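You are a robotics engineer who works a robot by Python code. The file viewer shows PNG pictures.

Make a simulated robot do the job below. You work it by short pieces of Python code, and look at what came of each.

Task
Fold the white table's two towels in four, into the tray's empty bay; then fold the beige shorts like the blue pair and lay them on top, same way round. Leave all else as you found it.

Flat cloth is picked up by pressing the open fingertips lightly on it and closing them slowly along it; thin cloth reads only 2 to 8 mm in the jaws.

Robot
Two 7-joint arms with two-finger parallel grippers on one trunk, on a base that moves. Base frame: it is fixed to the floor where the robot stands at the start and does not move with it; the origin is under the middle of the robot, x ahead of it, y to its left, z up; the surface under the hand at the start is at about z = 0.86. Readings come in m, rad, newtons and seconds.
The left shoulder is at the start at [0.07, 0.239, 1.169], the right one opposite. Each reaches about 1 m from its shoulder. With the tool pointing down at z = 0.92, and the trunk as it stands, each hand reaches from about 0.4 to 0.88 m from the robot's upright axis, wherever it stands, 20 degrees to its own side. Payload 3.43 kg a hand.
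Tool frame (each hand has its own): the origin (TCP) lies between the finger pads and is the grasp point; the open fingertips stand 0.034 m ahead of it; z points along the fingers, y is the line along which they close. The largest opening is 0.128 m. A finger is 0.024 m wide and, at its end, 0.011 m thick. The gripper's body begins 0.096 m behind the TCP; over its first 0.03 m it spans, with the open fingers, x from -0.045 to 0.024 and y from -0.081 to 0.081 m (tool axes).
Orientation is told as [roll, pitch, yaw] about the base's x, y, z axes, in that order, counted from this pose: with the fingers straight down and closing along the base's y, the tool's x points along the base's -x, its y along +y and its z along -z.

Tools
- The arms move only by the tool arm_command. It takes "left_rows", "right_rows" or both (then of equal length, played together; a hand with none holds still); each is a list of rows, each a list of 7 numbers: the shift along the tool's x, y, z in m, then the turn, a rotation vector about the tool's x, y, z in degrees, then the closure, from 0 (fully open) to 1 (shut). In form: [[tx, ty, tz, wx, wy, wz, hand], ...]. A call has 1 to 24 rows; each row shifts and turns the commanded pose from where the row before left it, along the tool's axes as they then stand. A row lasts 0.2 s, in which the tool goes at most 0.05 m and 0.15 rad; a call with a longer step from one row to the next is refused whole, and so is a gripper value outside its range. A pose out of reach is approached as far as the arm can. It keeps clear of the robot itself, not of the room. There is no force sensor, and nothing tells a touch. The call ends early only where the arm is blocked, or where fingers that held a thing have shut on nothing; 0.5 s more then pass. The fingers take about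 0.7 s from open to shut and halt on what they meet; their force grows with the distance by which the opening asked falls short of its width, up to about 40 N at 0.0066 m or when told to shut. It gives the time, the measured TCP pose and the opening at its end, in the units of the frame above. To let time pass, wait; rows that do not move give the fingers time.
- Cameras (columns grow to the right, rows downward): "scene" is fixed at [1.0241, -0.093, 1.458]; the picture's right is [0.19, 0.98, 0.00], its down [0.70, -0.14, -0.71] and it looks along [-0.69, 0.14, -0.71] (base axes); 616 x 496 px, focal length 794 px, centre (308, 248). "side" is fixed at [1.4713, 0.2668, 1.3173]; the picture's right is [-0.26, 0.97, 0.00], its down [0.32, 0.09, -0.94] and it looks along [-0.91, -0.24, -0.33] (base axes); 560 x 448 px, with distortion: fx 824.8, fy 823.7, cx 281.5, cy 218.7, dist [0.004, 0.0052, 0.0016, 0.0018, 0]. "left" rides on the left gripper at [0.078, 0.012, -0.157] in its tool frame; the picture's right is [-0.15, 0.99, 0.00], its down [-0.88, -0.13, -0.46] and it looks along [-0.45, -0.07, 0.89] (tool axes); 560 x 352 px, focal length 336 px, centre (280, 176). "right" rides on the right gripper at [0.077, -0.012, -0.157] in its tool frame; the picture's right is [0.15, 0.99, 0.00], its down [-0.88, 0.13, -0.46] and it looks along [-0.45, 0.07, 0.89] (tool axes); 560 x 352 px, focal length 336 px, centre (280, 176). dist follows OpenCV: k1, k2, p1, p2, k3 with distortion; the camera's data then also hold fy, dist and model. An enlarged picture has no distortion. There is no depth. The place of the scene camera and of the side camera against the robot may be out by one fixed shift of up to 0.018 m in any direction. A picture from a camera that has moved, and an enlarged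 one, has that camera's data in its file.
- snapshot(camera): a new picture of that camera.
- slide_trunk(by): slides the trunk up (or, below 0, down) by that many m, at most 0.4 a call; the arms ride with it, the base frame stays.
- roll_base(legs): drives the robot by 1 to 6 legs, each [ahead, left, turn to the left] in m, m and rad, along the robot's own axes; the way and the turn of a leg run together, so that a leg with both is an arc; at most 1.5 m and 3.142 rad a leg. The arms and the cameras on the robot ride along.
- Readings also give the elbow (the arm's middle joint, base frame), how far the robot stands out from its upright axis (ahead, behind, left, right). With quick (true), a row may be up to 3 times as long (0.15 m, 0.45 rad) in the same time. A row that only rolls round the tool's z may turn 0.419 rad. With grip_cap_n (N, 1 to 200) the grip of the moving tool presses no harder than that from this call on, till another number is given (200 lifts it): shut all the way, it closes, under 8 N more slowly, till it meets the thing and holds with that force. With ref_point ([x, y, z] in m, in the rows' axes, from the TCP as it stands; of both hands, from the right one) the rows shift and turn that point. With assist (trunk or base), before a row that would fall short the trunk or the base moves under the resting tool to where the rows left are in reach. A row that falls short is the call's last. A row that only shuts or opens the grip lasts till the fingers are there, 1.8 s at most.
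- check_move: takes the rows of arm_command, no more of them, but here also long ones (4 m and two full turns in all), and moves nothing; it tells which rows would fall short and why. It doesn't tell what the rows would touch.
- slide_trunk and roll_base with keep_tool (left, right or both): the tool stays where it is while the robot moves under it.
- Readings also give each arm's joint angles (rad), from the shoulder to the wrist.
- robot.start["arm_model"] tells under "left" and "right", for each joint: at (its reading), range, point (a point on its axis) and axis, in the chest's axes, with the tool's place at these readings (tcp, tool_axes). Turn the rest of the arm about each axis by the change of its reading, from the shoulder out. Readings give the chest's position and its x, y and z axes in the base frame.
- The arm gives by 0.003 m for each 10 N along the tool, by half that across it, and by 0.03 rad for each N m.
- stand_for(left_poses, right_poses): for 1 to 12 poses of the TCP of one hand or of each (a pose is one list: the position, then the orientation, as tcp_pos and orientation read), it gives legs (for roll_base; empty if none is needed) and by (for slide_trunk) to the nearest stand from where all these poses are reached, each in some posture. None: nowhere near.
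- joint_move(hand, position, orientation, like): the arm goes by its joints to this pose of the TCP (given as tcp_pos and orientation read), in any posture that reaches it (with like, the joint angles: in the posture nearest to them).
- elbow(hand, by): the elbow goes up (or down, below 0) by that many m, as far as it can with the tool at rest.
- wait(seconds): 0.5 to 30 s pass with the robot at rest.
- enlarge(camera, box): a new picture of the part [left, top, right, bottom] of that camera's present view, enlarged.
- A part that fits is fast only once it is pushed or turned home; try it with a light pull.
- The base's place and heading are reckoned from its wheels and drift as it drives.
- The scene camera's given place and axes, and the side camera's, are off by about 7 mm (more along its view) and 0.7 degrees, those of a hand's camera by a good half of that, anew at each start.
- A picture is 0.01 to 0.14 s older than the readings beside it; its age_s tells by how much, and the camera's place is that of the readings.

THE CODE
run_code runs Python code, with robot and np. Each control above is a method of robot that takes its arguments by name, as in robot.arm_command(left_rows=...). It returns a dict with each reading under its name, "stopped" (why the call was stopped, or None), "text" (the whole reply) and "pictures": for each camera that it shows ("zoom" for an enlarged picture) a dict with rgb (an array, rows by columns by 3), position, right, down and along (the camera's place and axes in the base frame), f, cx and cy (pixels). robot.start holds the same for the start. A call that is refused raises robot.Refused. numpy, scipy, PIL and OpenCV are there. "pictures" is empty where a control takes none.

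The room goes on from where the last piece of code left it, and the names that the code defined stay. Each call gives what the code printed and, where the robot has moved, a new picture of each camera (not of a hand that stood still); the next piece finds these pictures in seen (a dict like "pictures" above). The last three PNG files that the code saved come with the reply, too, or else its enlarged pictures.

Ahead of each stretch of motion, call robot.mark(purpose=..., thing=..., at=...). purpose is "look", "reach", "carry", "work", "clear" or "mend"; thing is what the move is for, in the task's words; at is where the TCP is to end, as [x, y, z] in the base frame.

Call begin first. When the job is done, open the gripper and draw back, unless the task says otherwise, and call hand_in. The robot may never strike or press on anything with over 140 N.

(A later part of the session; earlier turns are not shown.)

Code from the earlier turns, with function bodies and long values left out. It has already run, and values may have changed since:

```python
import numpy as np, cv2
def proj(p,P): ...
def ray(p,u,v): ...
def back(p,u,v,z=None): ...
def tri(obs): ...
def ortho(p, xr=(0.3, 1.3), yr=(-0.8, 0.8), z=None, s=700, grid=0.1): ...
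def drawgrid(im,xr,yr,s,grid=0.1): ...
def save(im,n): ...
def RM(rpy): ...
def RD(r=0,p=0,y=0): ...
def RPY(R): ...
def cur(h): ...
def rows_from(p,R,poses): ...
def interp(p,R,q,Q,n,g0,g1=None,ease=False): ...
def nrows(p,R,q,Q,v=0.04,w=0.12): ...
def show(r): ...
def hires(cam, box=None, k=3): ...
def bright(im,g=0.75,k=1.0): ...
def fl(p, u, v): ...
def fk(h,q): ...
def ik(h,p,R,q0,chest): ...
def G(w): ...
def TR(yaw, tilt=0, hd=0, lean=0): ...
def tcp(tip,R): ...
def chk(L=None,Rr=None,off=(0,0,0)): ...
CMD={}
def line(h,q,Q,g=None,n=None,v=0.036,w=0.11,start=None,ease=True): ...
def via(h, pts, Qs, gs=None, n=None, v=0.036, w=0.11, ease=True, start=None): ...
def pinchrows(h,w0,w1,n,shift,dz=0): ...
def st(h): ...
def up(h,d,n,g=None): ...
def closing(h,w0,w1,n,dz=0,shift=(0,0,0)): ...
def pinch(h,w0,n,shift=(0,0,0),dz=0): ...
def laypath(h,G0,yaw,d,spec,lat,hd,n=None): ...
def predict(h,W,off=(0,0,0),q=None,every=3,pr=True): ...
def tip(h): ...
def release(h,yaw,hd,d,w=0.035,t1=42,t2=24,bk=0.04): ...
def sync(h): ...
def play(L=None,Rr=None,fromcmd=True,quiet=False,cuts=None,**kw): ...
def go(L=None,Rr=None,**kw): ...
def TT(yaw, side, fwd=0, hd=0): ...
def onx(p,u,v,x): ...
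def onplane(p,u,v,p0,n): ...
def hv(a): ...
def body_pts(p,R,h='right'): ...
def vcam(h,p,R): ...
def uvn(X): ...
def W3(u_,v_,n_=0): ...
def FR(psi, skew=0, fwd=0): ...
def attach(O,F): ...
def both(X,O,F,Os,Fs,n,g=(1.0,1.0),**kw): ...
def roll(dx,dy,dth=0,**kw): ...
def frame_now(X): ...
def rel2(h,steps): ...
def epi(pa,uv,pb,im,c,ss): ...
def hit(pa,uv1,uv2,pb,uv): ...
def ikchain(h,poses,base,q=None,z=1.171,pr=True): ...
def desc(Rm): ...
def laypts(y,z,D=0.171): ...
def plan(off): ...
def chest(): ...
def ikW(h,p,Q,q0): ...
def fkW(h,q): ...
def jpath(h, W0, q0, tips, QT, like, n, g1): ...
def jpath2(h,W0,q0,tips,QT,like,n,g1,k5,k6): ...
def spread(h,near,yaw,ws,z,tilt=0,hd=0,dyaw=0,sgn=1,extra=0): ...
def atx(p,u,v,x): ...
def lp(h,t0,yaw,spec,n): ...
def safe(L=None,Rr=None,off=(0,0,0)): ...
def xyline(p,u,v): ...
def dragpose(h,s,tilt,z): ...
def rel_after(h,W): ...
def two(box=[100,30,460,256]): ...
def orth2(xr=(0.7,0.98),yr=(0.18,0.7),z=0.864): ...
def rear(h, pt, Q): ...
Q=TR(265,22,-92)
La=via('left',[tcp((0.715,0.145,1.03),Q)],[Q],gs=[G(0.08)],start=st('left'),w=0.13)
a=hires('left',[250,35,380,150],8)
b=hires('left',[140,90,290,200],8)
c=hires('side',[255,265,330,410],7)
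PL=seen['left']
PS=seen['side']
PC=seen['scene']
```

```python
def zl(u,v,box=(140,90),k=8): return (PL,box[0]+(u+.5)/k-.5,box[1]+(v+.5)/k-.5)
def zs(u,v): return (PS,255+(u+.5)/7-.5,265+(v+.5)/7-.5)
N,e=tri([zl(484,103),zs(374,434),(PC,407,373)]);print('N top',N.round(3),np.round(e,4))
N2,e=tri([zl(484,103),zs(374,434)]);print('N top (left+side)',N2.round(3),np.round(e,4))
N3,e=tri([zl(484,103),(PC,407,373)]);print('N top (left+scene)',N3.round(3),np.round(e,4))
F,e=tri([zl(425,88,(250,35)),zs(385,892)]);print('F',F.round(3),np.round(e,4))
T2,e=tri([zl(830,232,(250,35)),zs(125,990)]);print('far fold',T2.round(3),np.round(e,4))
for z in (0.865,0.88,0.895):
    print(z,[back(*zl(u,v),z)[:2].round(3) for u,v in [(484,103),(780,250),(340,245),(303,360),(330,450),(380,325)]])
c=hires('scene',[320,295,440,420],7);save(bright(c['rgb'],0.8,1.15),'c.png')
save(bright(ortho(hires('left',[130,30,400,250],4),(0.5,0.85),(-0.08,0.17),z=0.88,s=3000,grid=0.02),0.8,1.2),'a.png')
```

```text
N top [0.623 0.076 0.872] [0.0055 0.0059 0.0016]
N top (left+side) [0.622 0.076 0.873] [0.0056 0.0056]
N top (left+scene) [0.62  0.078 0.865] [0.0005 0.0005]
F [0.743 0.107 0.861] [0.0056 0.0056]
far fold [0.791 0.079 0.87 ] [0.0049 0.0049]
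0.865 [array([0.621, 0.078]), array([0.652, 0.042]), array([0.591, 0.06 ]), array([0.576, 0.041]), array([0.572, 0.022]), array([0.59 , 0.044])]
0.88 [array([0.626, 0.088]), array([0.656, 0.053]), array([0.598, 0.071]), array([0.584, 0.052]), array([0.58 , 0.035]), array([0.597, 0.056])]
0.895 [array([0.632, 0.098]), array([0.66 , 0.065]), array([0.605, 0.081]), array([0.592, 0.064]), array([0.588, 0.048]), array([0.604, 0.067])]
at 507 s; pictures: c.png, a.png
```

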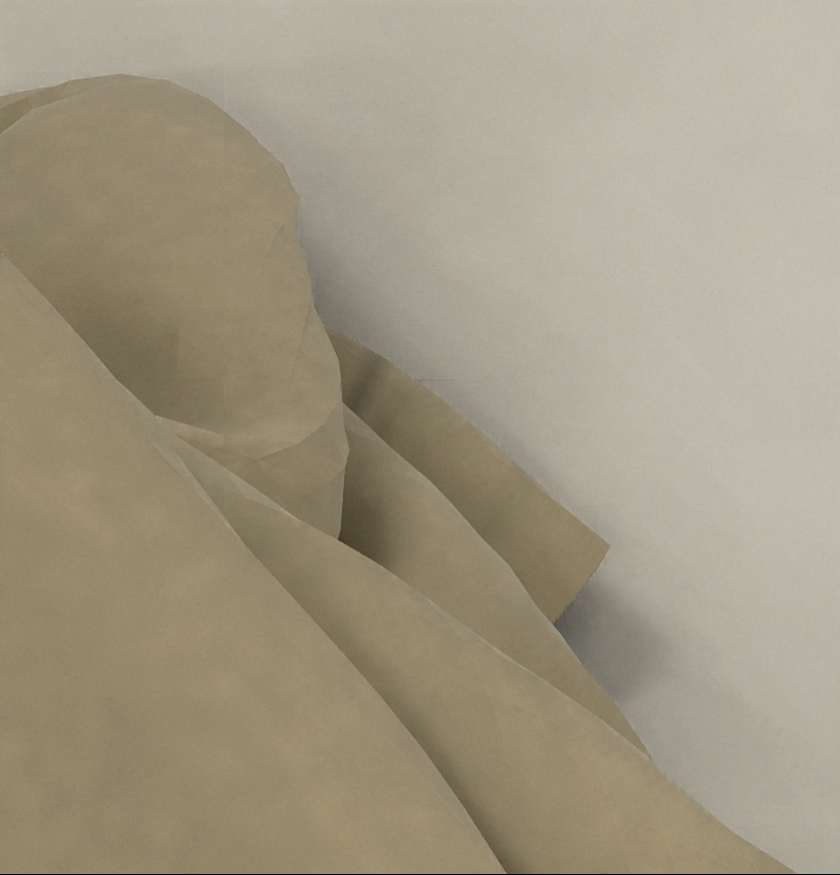

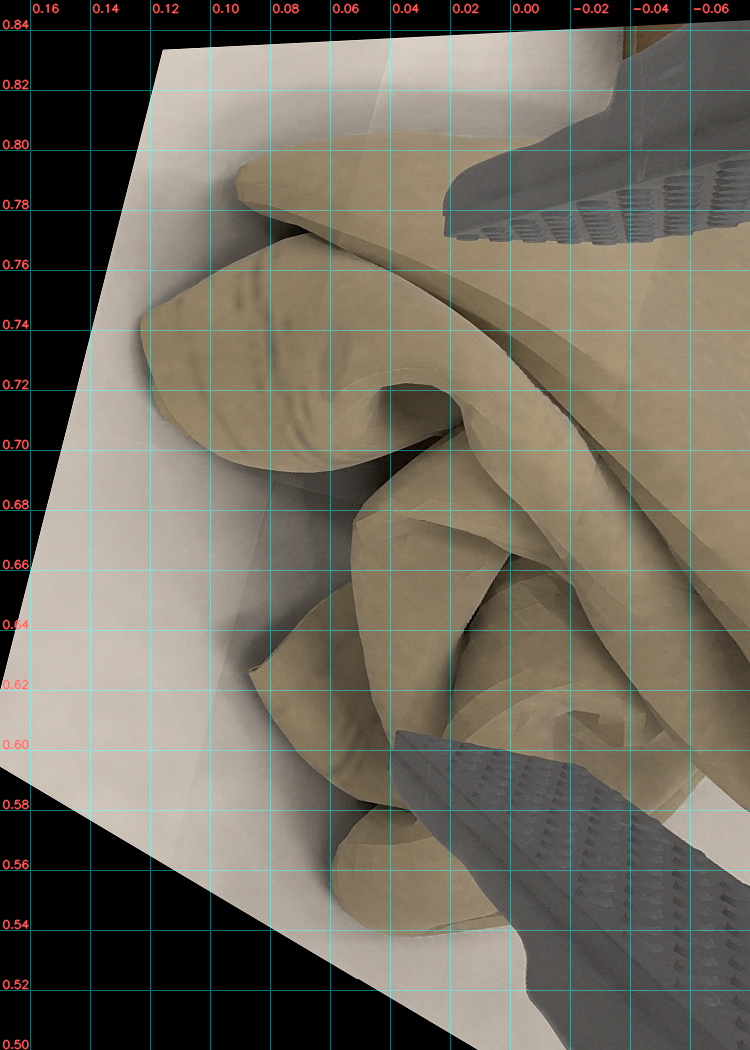

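```python
def zc(u,v): return (320+(u+.5)/7-.5,295+(v+.5)/7-.5)
def curve_hit(pa,poly,pb,uv):
    out=[]
    for a,b in zip(poly[:-1],poly[1:]):
        X=hit(pa,a,b,pb,uv);q=proj(pa,X)[0];a=np.array(a);b=np.array(b);t=(q-a)@(b-a)/((b-a)@(b-a))
        if -0.1<=t<=1.1: out.append(X.round(3))
    return out
ov=[zc(*p) for p in [(345,405),(440,487),(520,570),(560,630),(650,755)]]
for uv in [(450,400),(540,340),(640,305),(780,250),(917,228)]:
    print('overhang',uv,curve_hit(PC,ov,PL,zl(*uv)[1:]))
sm=[zc(*p) for p in [(330,332),(400,365),(480,428),(608,545)]]
for uv in [(484,103),(410,165),(340,245),(305,330)]:
    print('seam',uv,curve_hit(PC,sm,PL,zl(*uv)[1:]))
```

```text
overhang (450, 400) [array([0.603, 0.044, 0.885])]
overhang (540, 340) [array([0.621, 0.052, 0.887]), array([0.621, 0.052, 0.887])]
overhang (640, 305) [array([0.638, 0.058, 0.891]), array([0.638, 0.058, 0.891])]
overhang (780, 250) [array([0.66 , 0.063, 0.893])]
overhang (917, 228) []
seam (484, 103) [array([0.621, 0.078, 0.866])]
seam (410, 165) [array([0.607, 0.071, 0.865])]
seam (340, 245) [array([0.592, 0.061, 0.867])]
seam (305, 330) [array([0.582, 0.049, 0.869])]
at 507 s; pictures: none, as the robot has not moved
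```

```python
Q=TR(268,36,-92)
La=via('left',[tcp((0.635,0.125,0.905),Q)],[Q],gs=[G(0.065)],start=st('left'))
print(len(La));safe(La);chk(La)
robot.mark(purpose='reach',thing='beige shorts',at=[float(x) for x in La[-1][0]])
r=go(La)
a=hires('left',[150,20,520,260],3)
save(bright(a['rgb'],0.8,1.2),'a.png')
```

```text
5
left lowest elbow [0.45 0.56 1.08] end [0.45 0.56 1.08] maxerr 0.0 
  qmin [ 1.27  0.58 -1.28  1.56 -1.41  1.19  2.48] 
  qmax [ 1.54  0.74 -1.27  1.83 -1.35  1.49  2.54]
every row is in reach
t 508.3 stopped None
left [0.6352, 0.144, 0.9329] [ -0.2 -36.1 -91.8] w 0.0651 q [1.271, 0.731, -1.265, 1.829, -1.417, 1.192, 2.538] el [0.44, 0.555, 1.082]
right [0.8011, -0.1609, 1.1032] [-13.5  -6.   86.6] w 0.0903 q [1.901, 0.574, -1.705, 1.344, 1.721, -1.44, -0.724] el [0.478, -0.392, 1.291]
base [0.04, 0.0481, 0.008] chest [0.0512, 0.0498, 1.1723]
left err mm [-0.5 -1.   0.4] deg [-0.1  0.1  0.1]
at 508 s; pictures: scene, left, side, a.png
```

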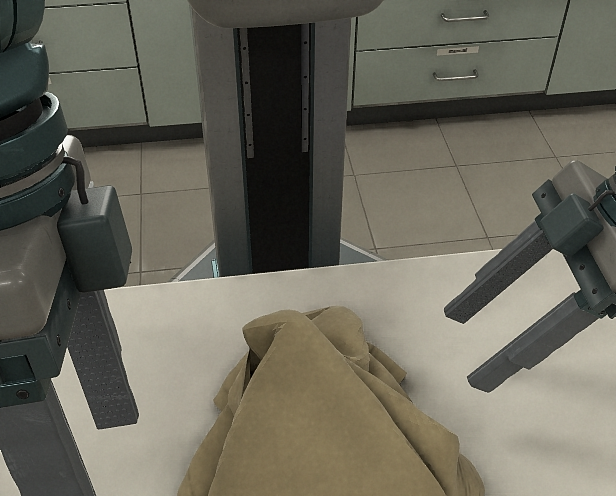

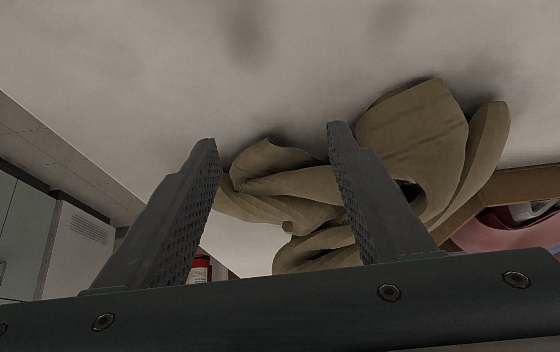

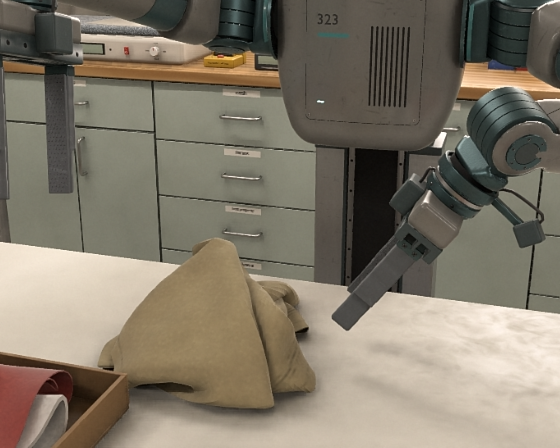

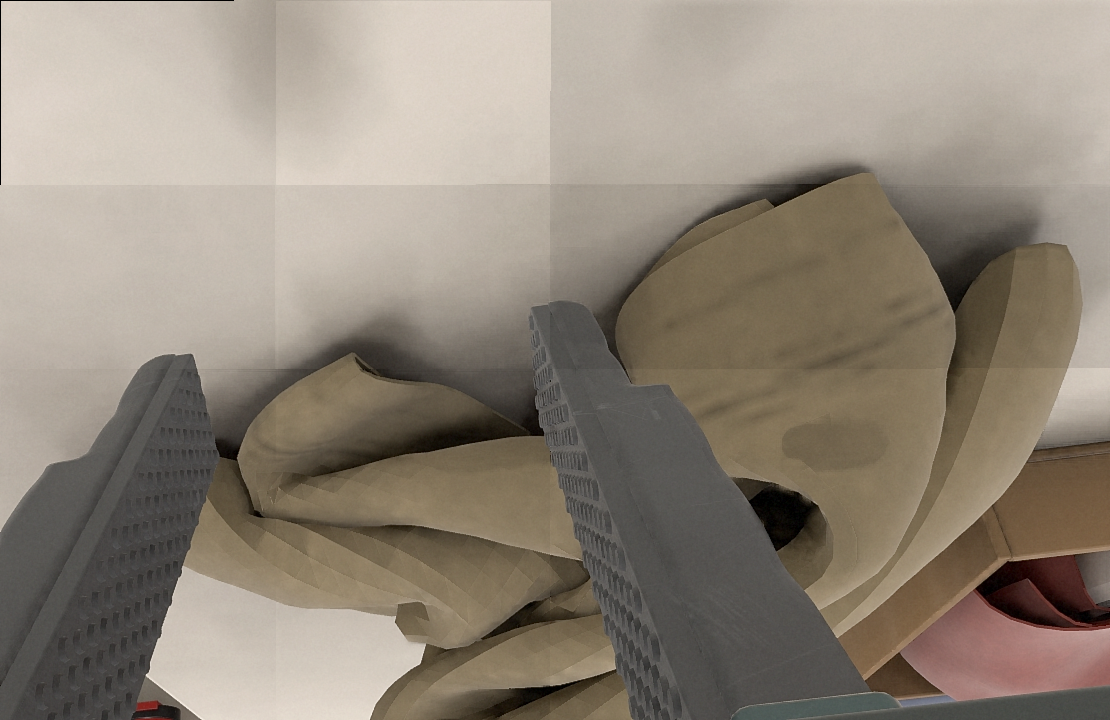

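```python
PL2=seen['left']
def z2(u,v): return (PL2,150+(u+.5)/3-.5,20+(v+.5)/3-.5)
print('N',[np.round(x,4) for x in tri([zl(484,103),z2(353,353)])])
print('F',[np.round(x,4) for x in tri([zl(430,88,(250,35)),z2(868,173)])])
print('F2',[np.round(x,4) for x in tri([zl(250,157,(250,35)),z2(766,199)])])
print('cam',PL2['position'].round(3))
a=hires('left',[215,120,345,215],9);b=hires('left',[345,65,480,170],8)
save(bright(a['rgb'][::-1,::-1],0.7,1.3),'a.png');save(bright(b['rgb'][::-1,::-1],0.7,1.3),'b.png')
```

```text
N [array([0.6213, 0.0784, 0.866 ]), array([0.0001, 0.0001])]
F [array([0.7441, 0.1142, 0.8639]), array([0.0003, 0.0003])]
F2 [array([0.7212, 0.1126, 0.8659]), array([0.0006, 0.0006])]
cam [0.653 0.298 1.014]
at 508 s; pictures: a.png, b.png
```

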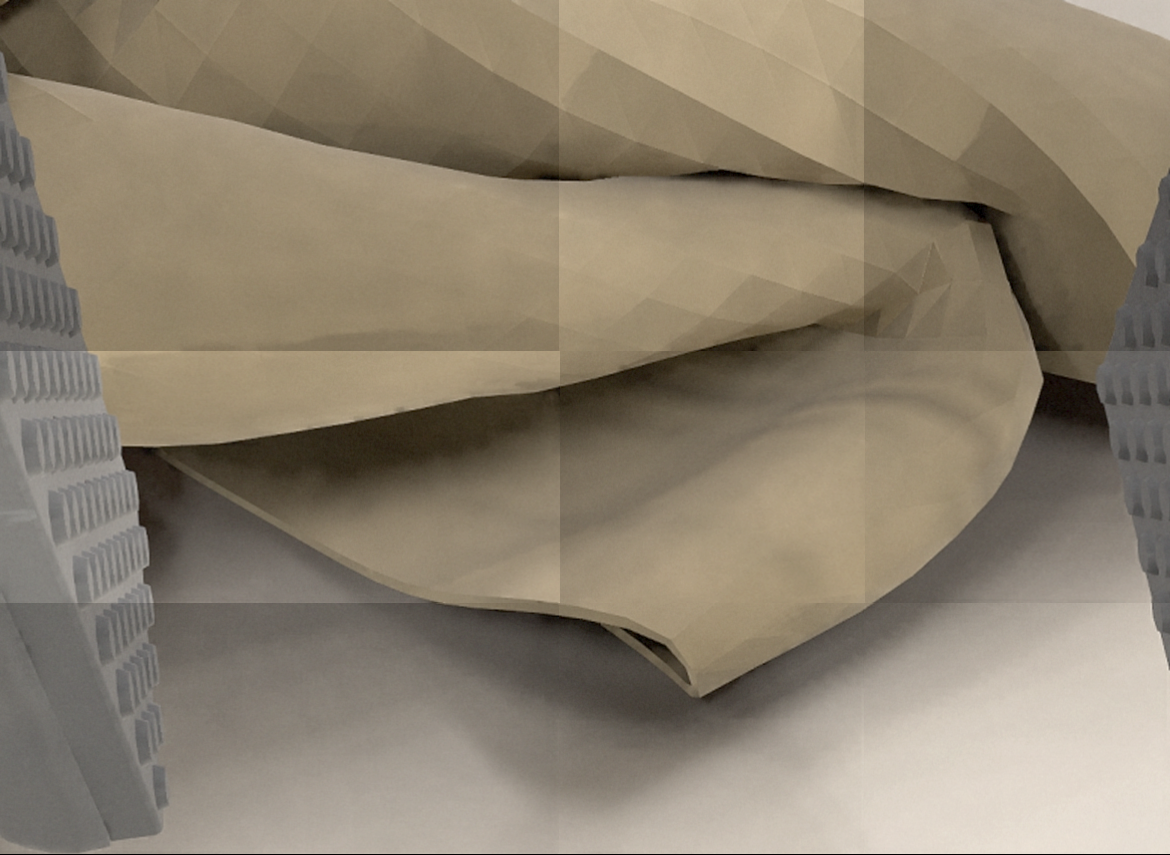

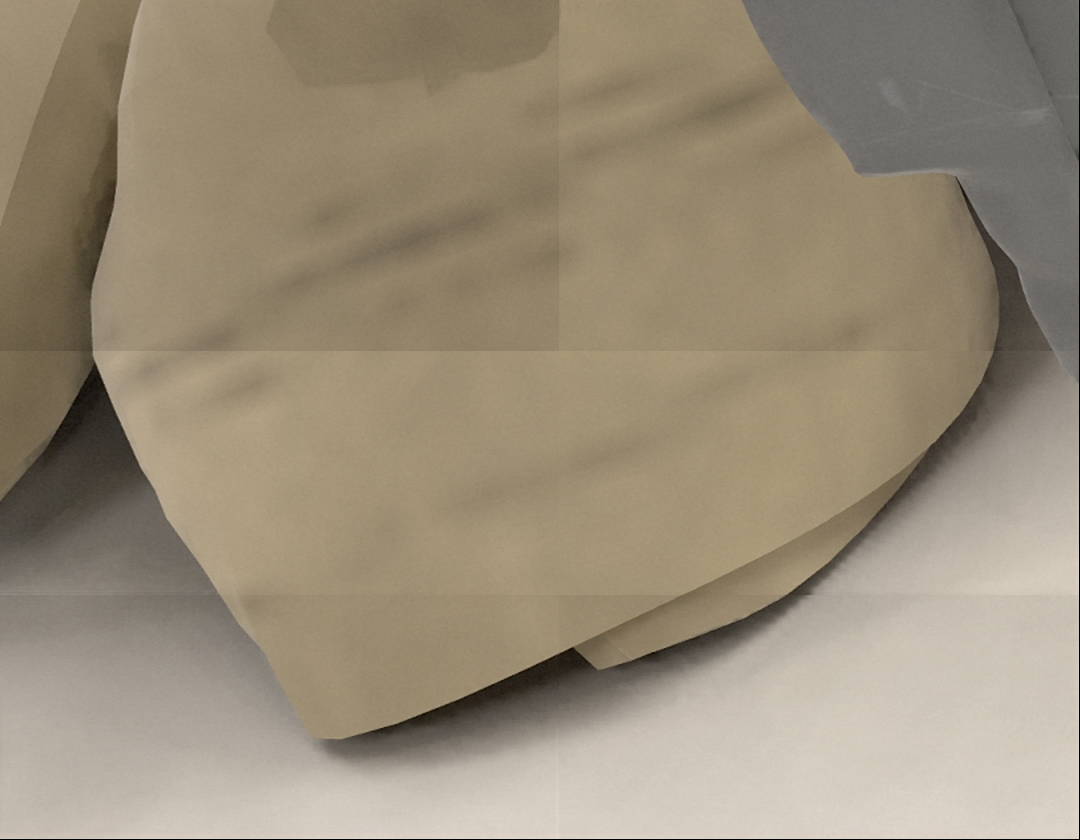

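```python
Q=TR(264,36,-96)
p1=rear('left',(0.621,0.082,0.872),Q);p2=rear('left',(0.618,0.055,0.8605),Q)
La=via('left',[p1,p2],[Q,Q],gs=[G(0.072),G(0.072)],start=st('left'),n=5)
safe(La);chk(La)
robot.mark(purpose='reach',thing='beige shorts',at=[float(x) for x in La[-1][0]])
r=go(La)
a=hires('left',[170,80,390,230],5)
save(bright(a['rgb'][::-1,::-1],0.7,1.3),'a.png')
```

```text
left lowest elbow [0.47 0.5  1.05] end [0.47 0.5  1.05] maxerr 0.0 
  qmin [ 1.23  0.58 -1.32  1.81 -1.51  1.14  2.54] 
  qmax [ 1.26  0.71 -1.28  1.83 -1.43  1.18  2.59]
every row is in reach
t 510.1 stopped None
left [0.6187, 0.0658, 0.8945] [ -0.4 -36.  -95.3] w 0.0714 q [1.244, 0.583, -1.335, 1.813, -1.511, 1.133, 2.597] el [0.47, 0.502, 1.059]
right [0.8012, -0.161, 1.1032] [-13.5  -6.   86.6] w 0.0903 q [1.901, 0.574, -1.705, 1.344, 1.721, -1.44, -0.726] el [0.477, -0.3919, 1.29]
base [0.04, 0.0482, 0.008] chest [0.0513, 0.0496, 1.1718]
left err mm [-0.5 -1.   0.6] deg [0.1 0.3 0.5]
at 510 s; pictures: scene, left, side, a.png
```

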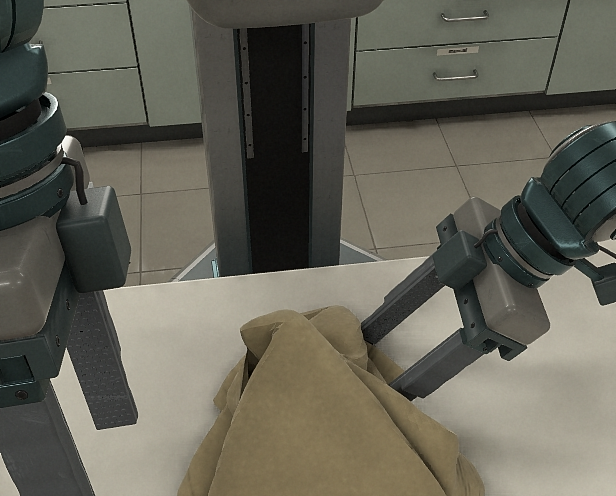

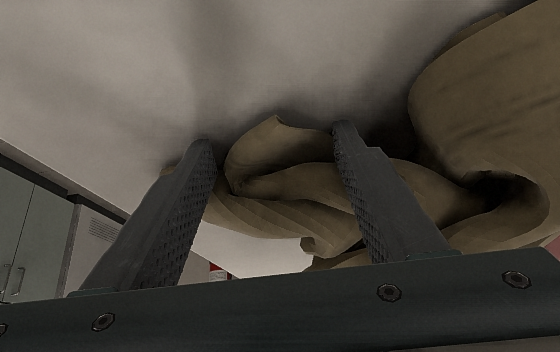

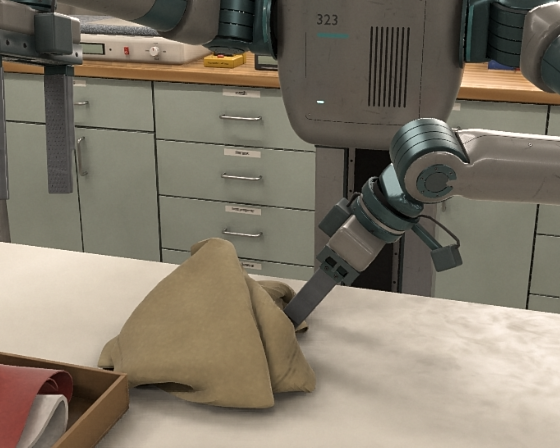

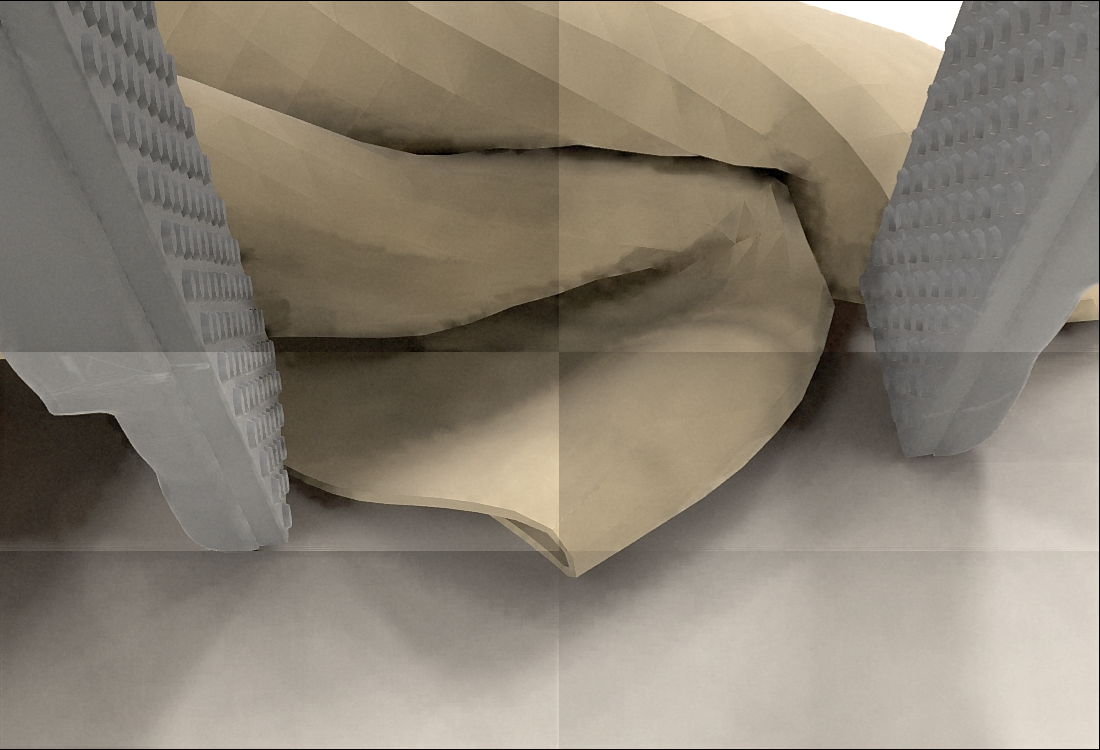

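```python
p,Q=CMD['left']
robot.mark(purpose='reach',thing='beige shorts',at=[float(x) for x in p])
r=go([(p+[0,-0.002,0],Q,G(0.05)),(p+[0,-0.003,0],Q,G(0.028)),(p+[0,-0.003,0],Q,1.0)],grip_cap_n=40)
a=hires('left',[170,80,390,230],5)
save(bright(a['rgb'][::-1,::-1],0.7,1.3),'a.png')
```

```text
t 512.3 stopped None
left [0.6191, 0.0619, 0.8945] [ -0.3 -36.5 -95.5] w 0.0045 q [1.239, 0.578, -1.333, 1.81, -1.511, 1.126, 2.594] el [0.471, 0.499, 1.057]
right [0.8011, -0.1611, 1.1031] [-13.5  -6.   86.6] w 0.0903 q [1.901, 0.574, -1.705, 1.344, 1.721, -1.44, -0.726] el [0.478, -0.392, 1.29]
base [0.04, 0.0481, 0.008] chest [0.0512, 0.0495, 1.1718]
left err mm [-0.1 -1.9  0.6] deg [-0.5  0.3  0.3]
at 512 s; pictures: scene, left, side, a.png
```

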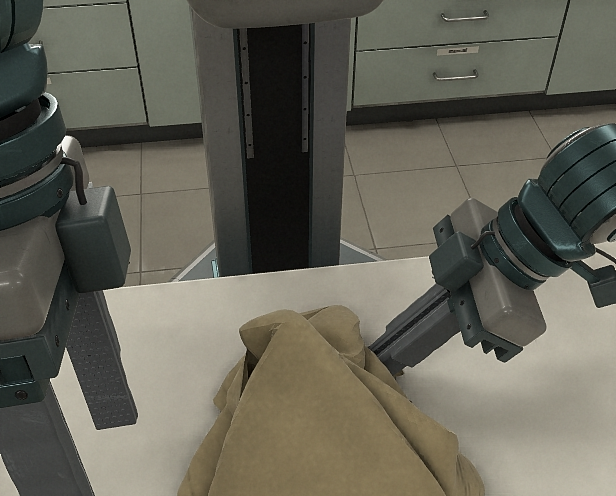

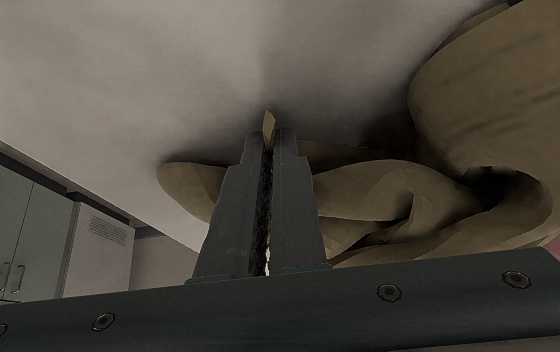

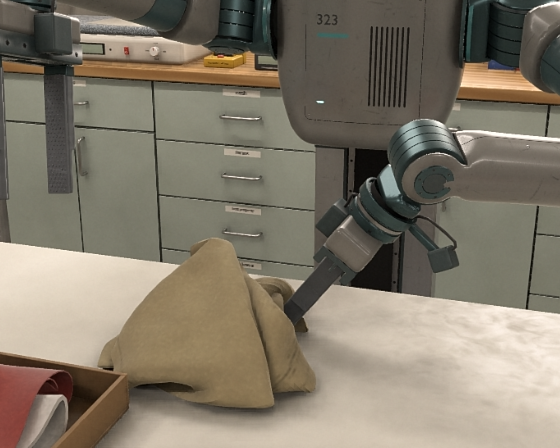

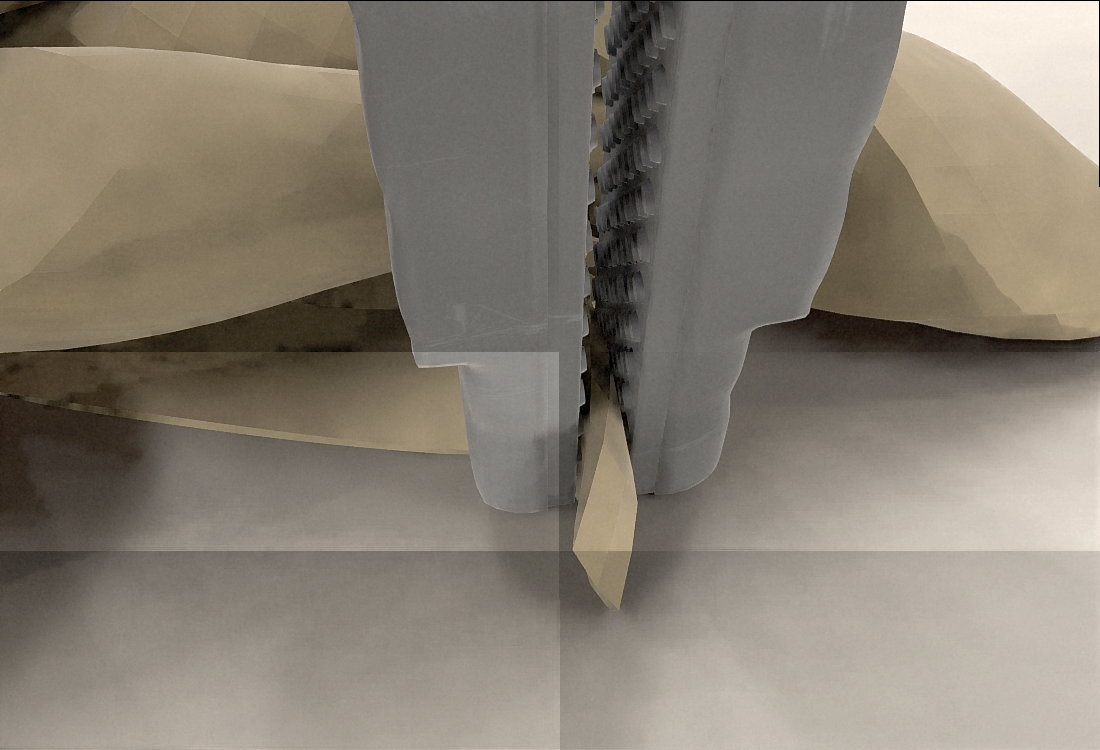

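```python
Q0=CMD['left'][1];Q1=TR(264,28,-96);Q2=TR(262,25,-75)
La=via('left',[tcp((0.618,0.10,0.885),Q0),tcp((0.63,0.17,0.98),Q1),tcp((0.66,0.19,1.17),Q2)],[Q0,Q1,Q2],start=st('left'),v=0.03)
print(len(La));safe(La);chk(La)
robot.mark(purpose='work',thing='beige shorts',at=[float(x) for x in La[-1][0]])
r=go(La)
```

```text
13
left lowest elbow [0.47 0.52 1.06] end [0.46 0.54 1.25] maxerr 0.0 
  qmin [ 1.24  0.63 -1.32  1.67 -1.48  1.15  2.51] 
  qmax [ 1.76  0.76 -1.18  1.85 -1.24  1.64  2.56]
every row is in reach
t 515.6 stopped None
left [0.6573, 0.2033, 1.2004] [   9.9  -23.  -100. ] w 0.0042 q [1.768, 0.686, -1.183, 1.663, -1.239, 1.635, 2.517] el [0.454, 0.54, 1.254]
right [0.8013, -0.161, 1.103] [-13.5  -6.   86.6] w 0.0903 q [1.901, 0.574, -1.705, 1.346, 1.719, -1.44, -0.724] el [0.478, -0.392, 1.291]
base [0.04, 0.0481, 0.008] chest [0.0515, 0.0496, 1.1725]
left err mm [ 1.  -0.6 -0.4] deg [-0.   0.4 -0. ]
at 516 s; pictures: scene, left, side
```

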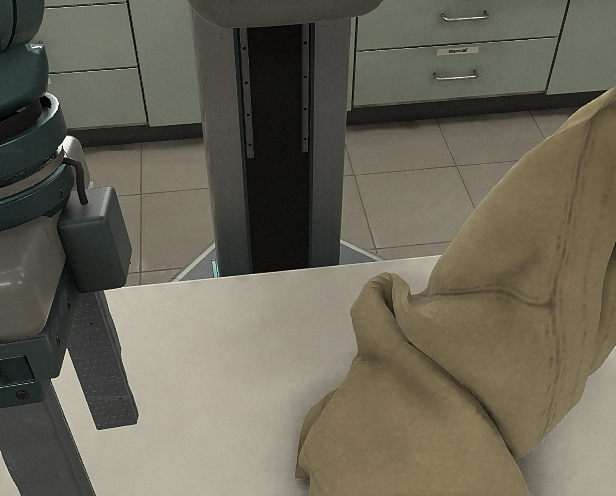

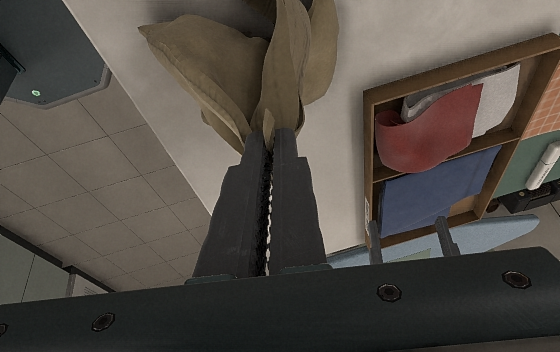

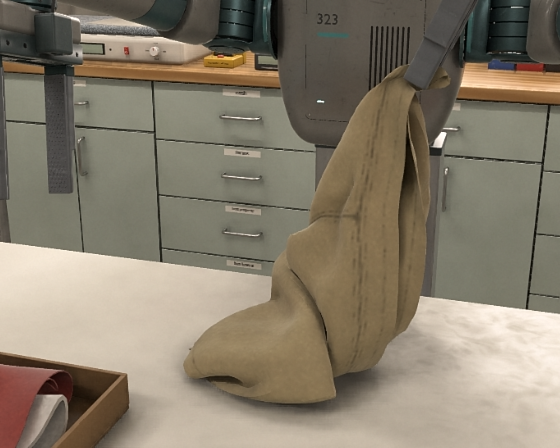

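```python
c=hires('side',[170,50,470,420],3);save(bright(c['rgb'],0.8,1.15),'a.png')
c=hires('scene',[280,70,616,496],2.5);save(bright(c['rgb'],0.8,1.15),'b.png')
c=hires('left',[120,0,380,180],4);save(bright(c['rgb'],0.8,1.2),'c.png')
```

```text
at 517 s; pictures: a.png, b.png, c.png
```

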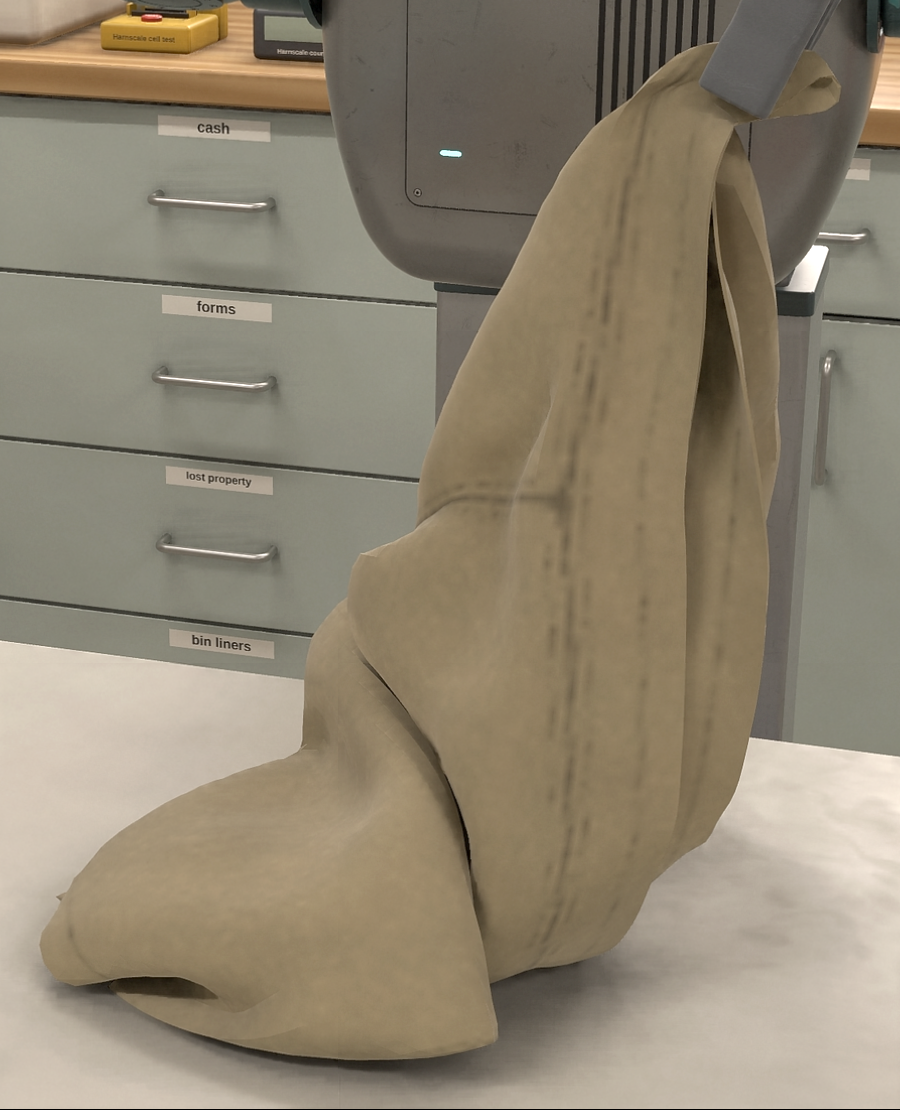

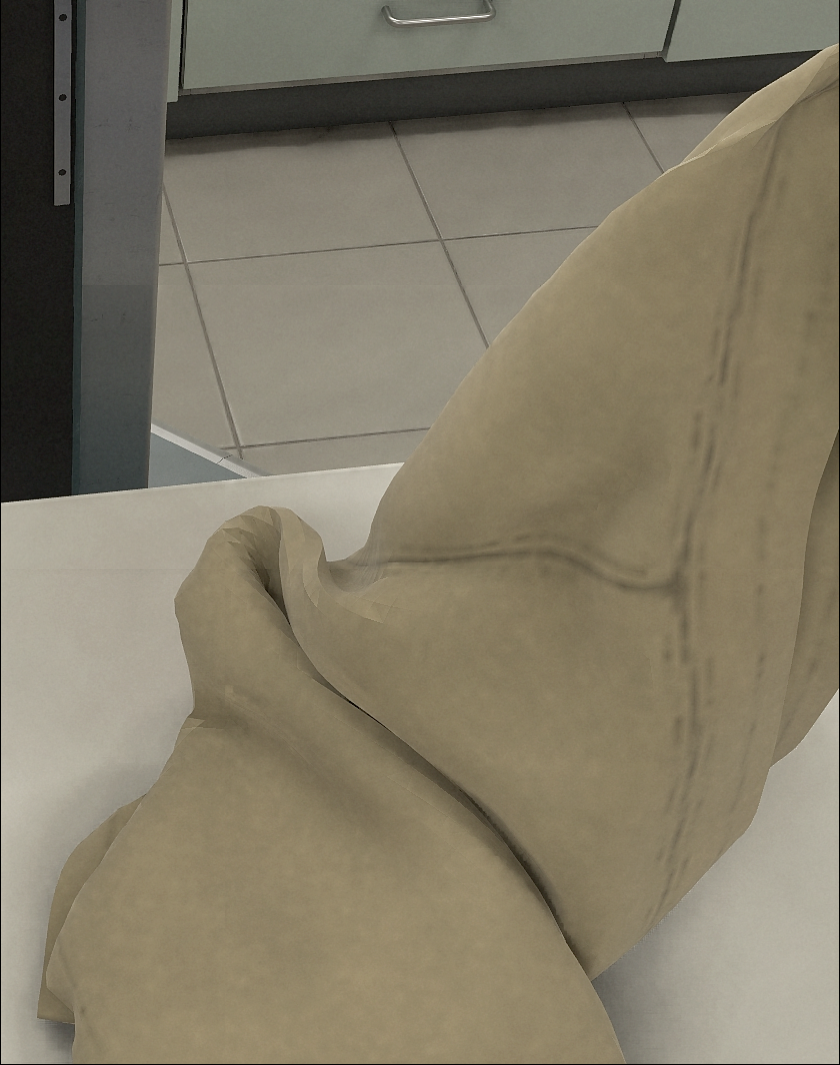

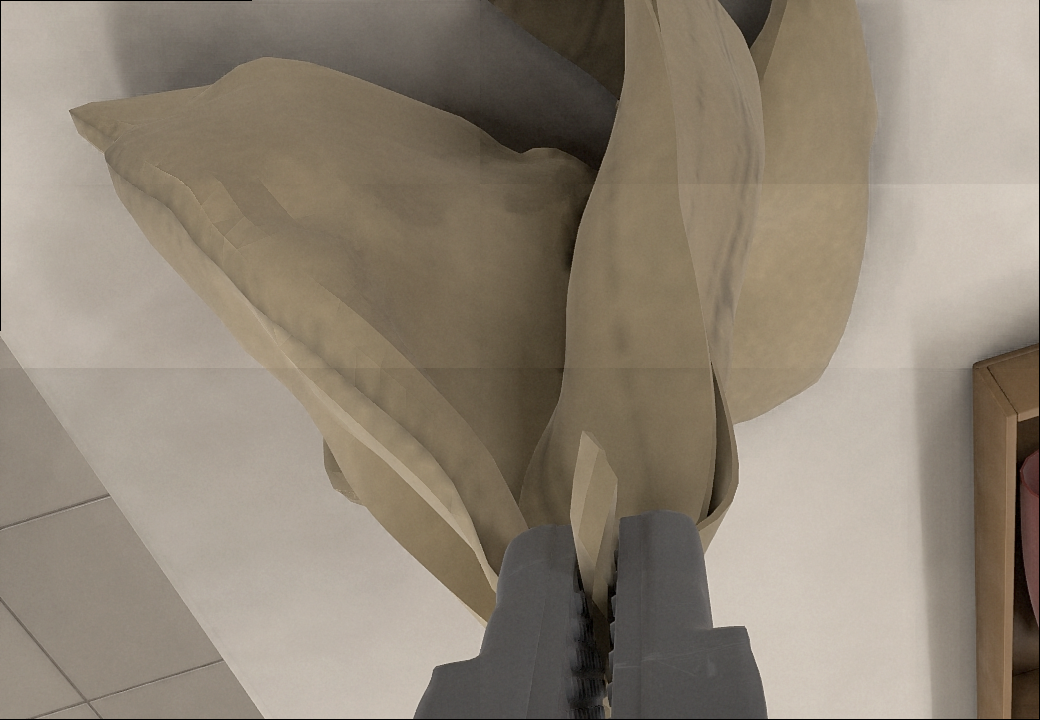

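```python
Q1=TR(215,25,-40);Q2=TR(150,45,-30)
La=via('left',[tcp((0.67,0.17,1.34),Q1),tcp((0.68,0.12,1.47),Q2)],[Q1,Q2],start=st('left'),w=0.125)
n=len(La)
Qr=TR(-272,50,88)
Ra=via('right',[tcp((0.70,-0.17,1.07),Qr)],[Qr],gs=[G(0.07)],start=st('right'),n=n)
print(n);safe(La,Ra);chk(La,Ra)
print([ (j['range']) for j in robot.start['arm_model']['left']['joints']] if 'joints' in robot.start['arm_model']['left'] else robot.start['arm_model']['left'])
```

```text
17
left lowest elbow [0.46 0.53 1.26] end [0.44 0.43 1.41] maxerr 0.0 
  qmin [ 1.8   0.4  -1.18  1.36 -1.55  1.67  0.58] 
  qmax [ 2.17  0.66 -1.04  1.64 -1.24  1.86  2.44]
right lowest elbow [ 0.39 -0.52  1.18] end [ 0.39 -0.52  1.18] maxerr 0.0 
  qmin [ 1.6   0.6  -1.69  1.36  1.74 -1.43 -1.03] 
  qmax [ 1.89  0.97 -1.42  1.51  2.31 -1.26 -0.73]
every row is in reach
{'at': [1.86419, 0.68155, -1.5619, 1.80415, -1.30498, 1.70396, -1.99893], 'range': [[-1.15192, 2.96706], [-0.40143, 2.56563], [-2.56563, 2.56563], [0.03491, 2.51327], [-2.86234, 2.86234], [-2.00713, 2.00713], [-3.00197, 3.00197]], 'point': [[0.0652, 0.1634, 0.0006], [0.0652, 0.2395, 0.0006], [0.1606, 0.3205, 0.0299], [0.4028, 0.4841, 0.1044], [0.4753, 0.4012, 0.1277], [0.5695, 0.1949, 0.1587], [0.5699, 0.1949, 0.1037]], 'axis': [[0.0, -1.0, 0.0001], [-0.2932, 0.0001, 0.9561], [-0.7425, -0.63, -0.2276], [0.2985, -0.007, -0.9544], [-0.4117, 0.9012, -0.1355], [0.9092, 0.4163, 0.0061], [-0.0067, -0.0001, 1.0]], 'slides': [False, False, False, False, False, False, False], 'tcp': [0.5711, 0.1949, -0.0773], 'tool_axes': [[-1.0, -0.0012, -0.0067], [-0.0012, 1.0, 0.0001], [0.0067, 0.0001, -1.0]]}
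at 517 s; pictures: scene, side
```

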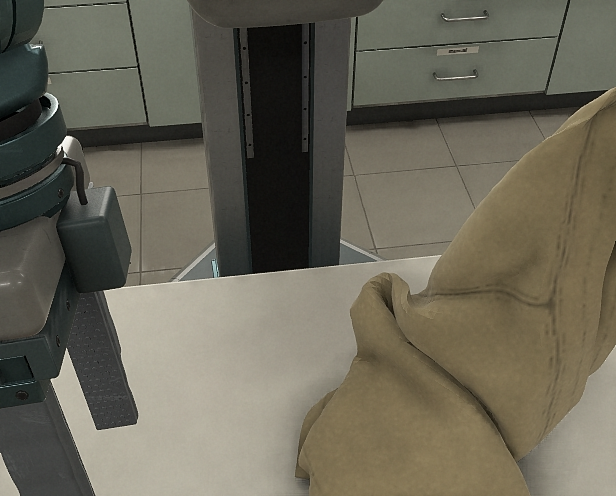

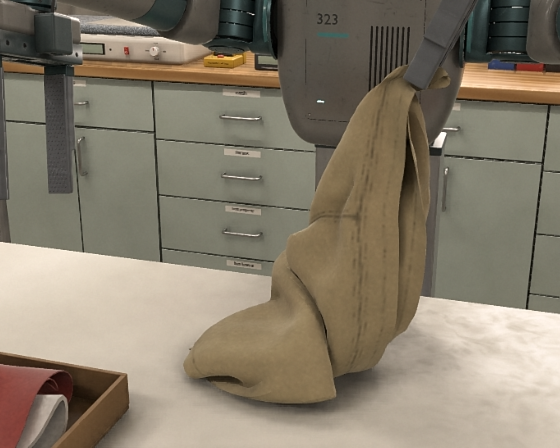

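```python
robot.mark(purpose='work',thing='beige shorts',at=[float(x) for x in La[-1][0]])
r=go(La,Ra)
```

```text
t 521.5 stopped None
left [0.6616, 0.1318, 1.4946] [  0.5  44.7 150.8] w 0.0042 q [2.238, 0.429, -1.157, 1.367, -1.475, 1.655, 0.572] el [0.421, 0.443, 1.43]
right [0.6992, -0.1968, 1.0921] [  0.2 -49.8  87.7] w 0.0696 q [1.606, 0.969, -1.414, 1.513, 2.304, -1.267, -1.026] el [0.389, -0.522, 1.185]
base [0.04, 0.0481, 0.008] chest [0.0509, 0.0486, 1.1706]
left err mm [ 2.4 -0.2  0.6] deg [-0.2  0.4  0.4]
right err mm [ 0.1 -0.8  0.2] deg [-0.2  0.1 -0.1]
at 522 s; pictures: scene, right, left, side
```

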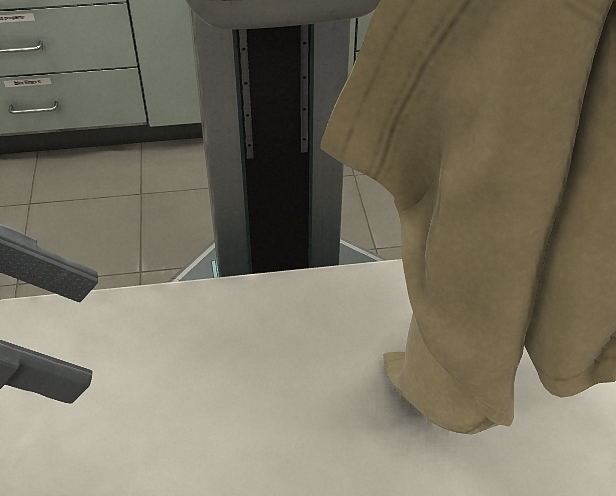

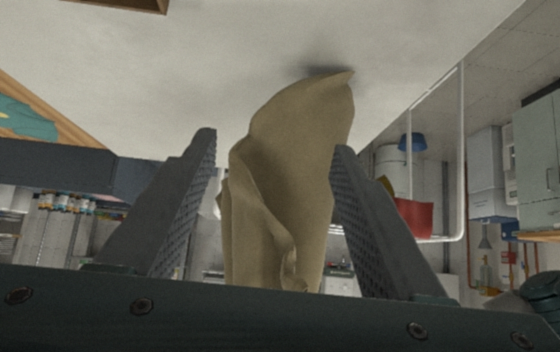

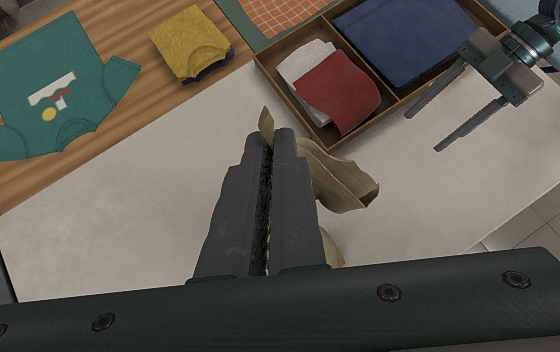

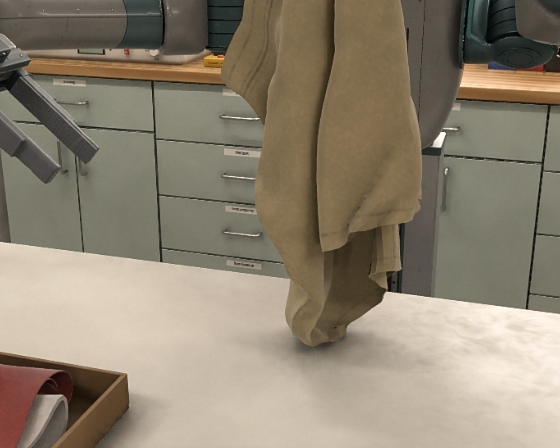

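```python
PL=seen['left'];PS=seen['side'];PC=seen['scene'];PR=seen['right']
c=hires('left',[280,120,400,230],6);save(bright(c['rgb'],0.8,1.2),'a.png')
c1=hires('scene',[305,0,465,230],4);c2=hires('side',[210,0,290,130],7.08)
save(np.hstack([bright(c1['rgb'][:920],0.8,1.15),bright(c2['rgb'][:920],0.8,1.15)]),'b.png')
c=hires('left',[240,0,520,150],5);save(bright(c['rgb'],0.65,1.2),'c.png')
```

```text
at 525 s; pictures: a.png, b.png, c.png
```

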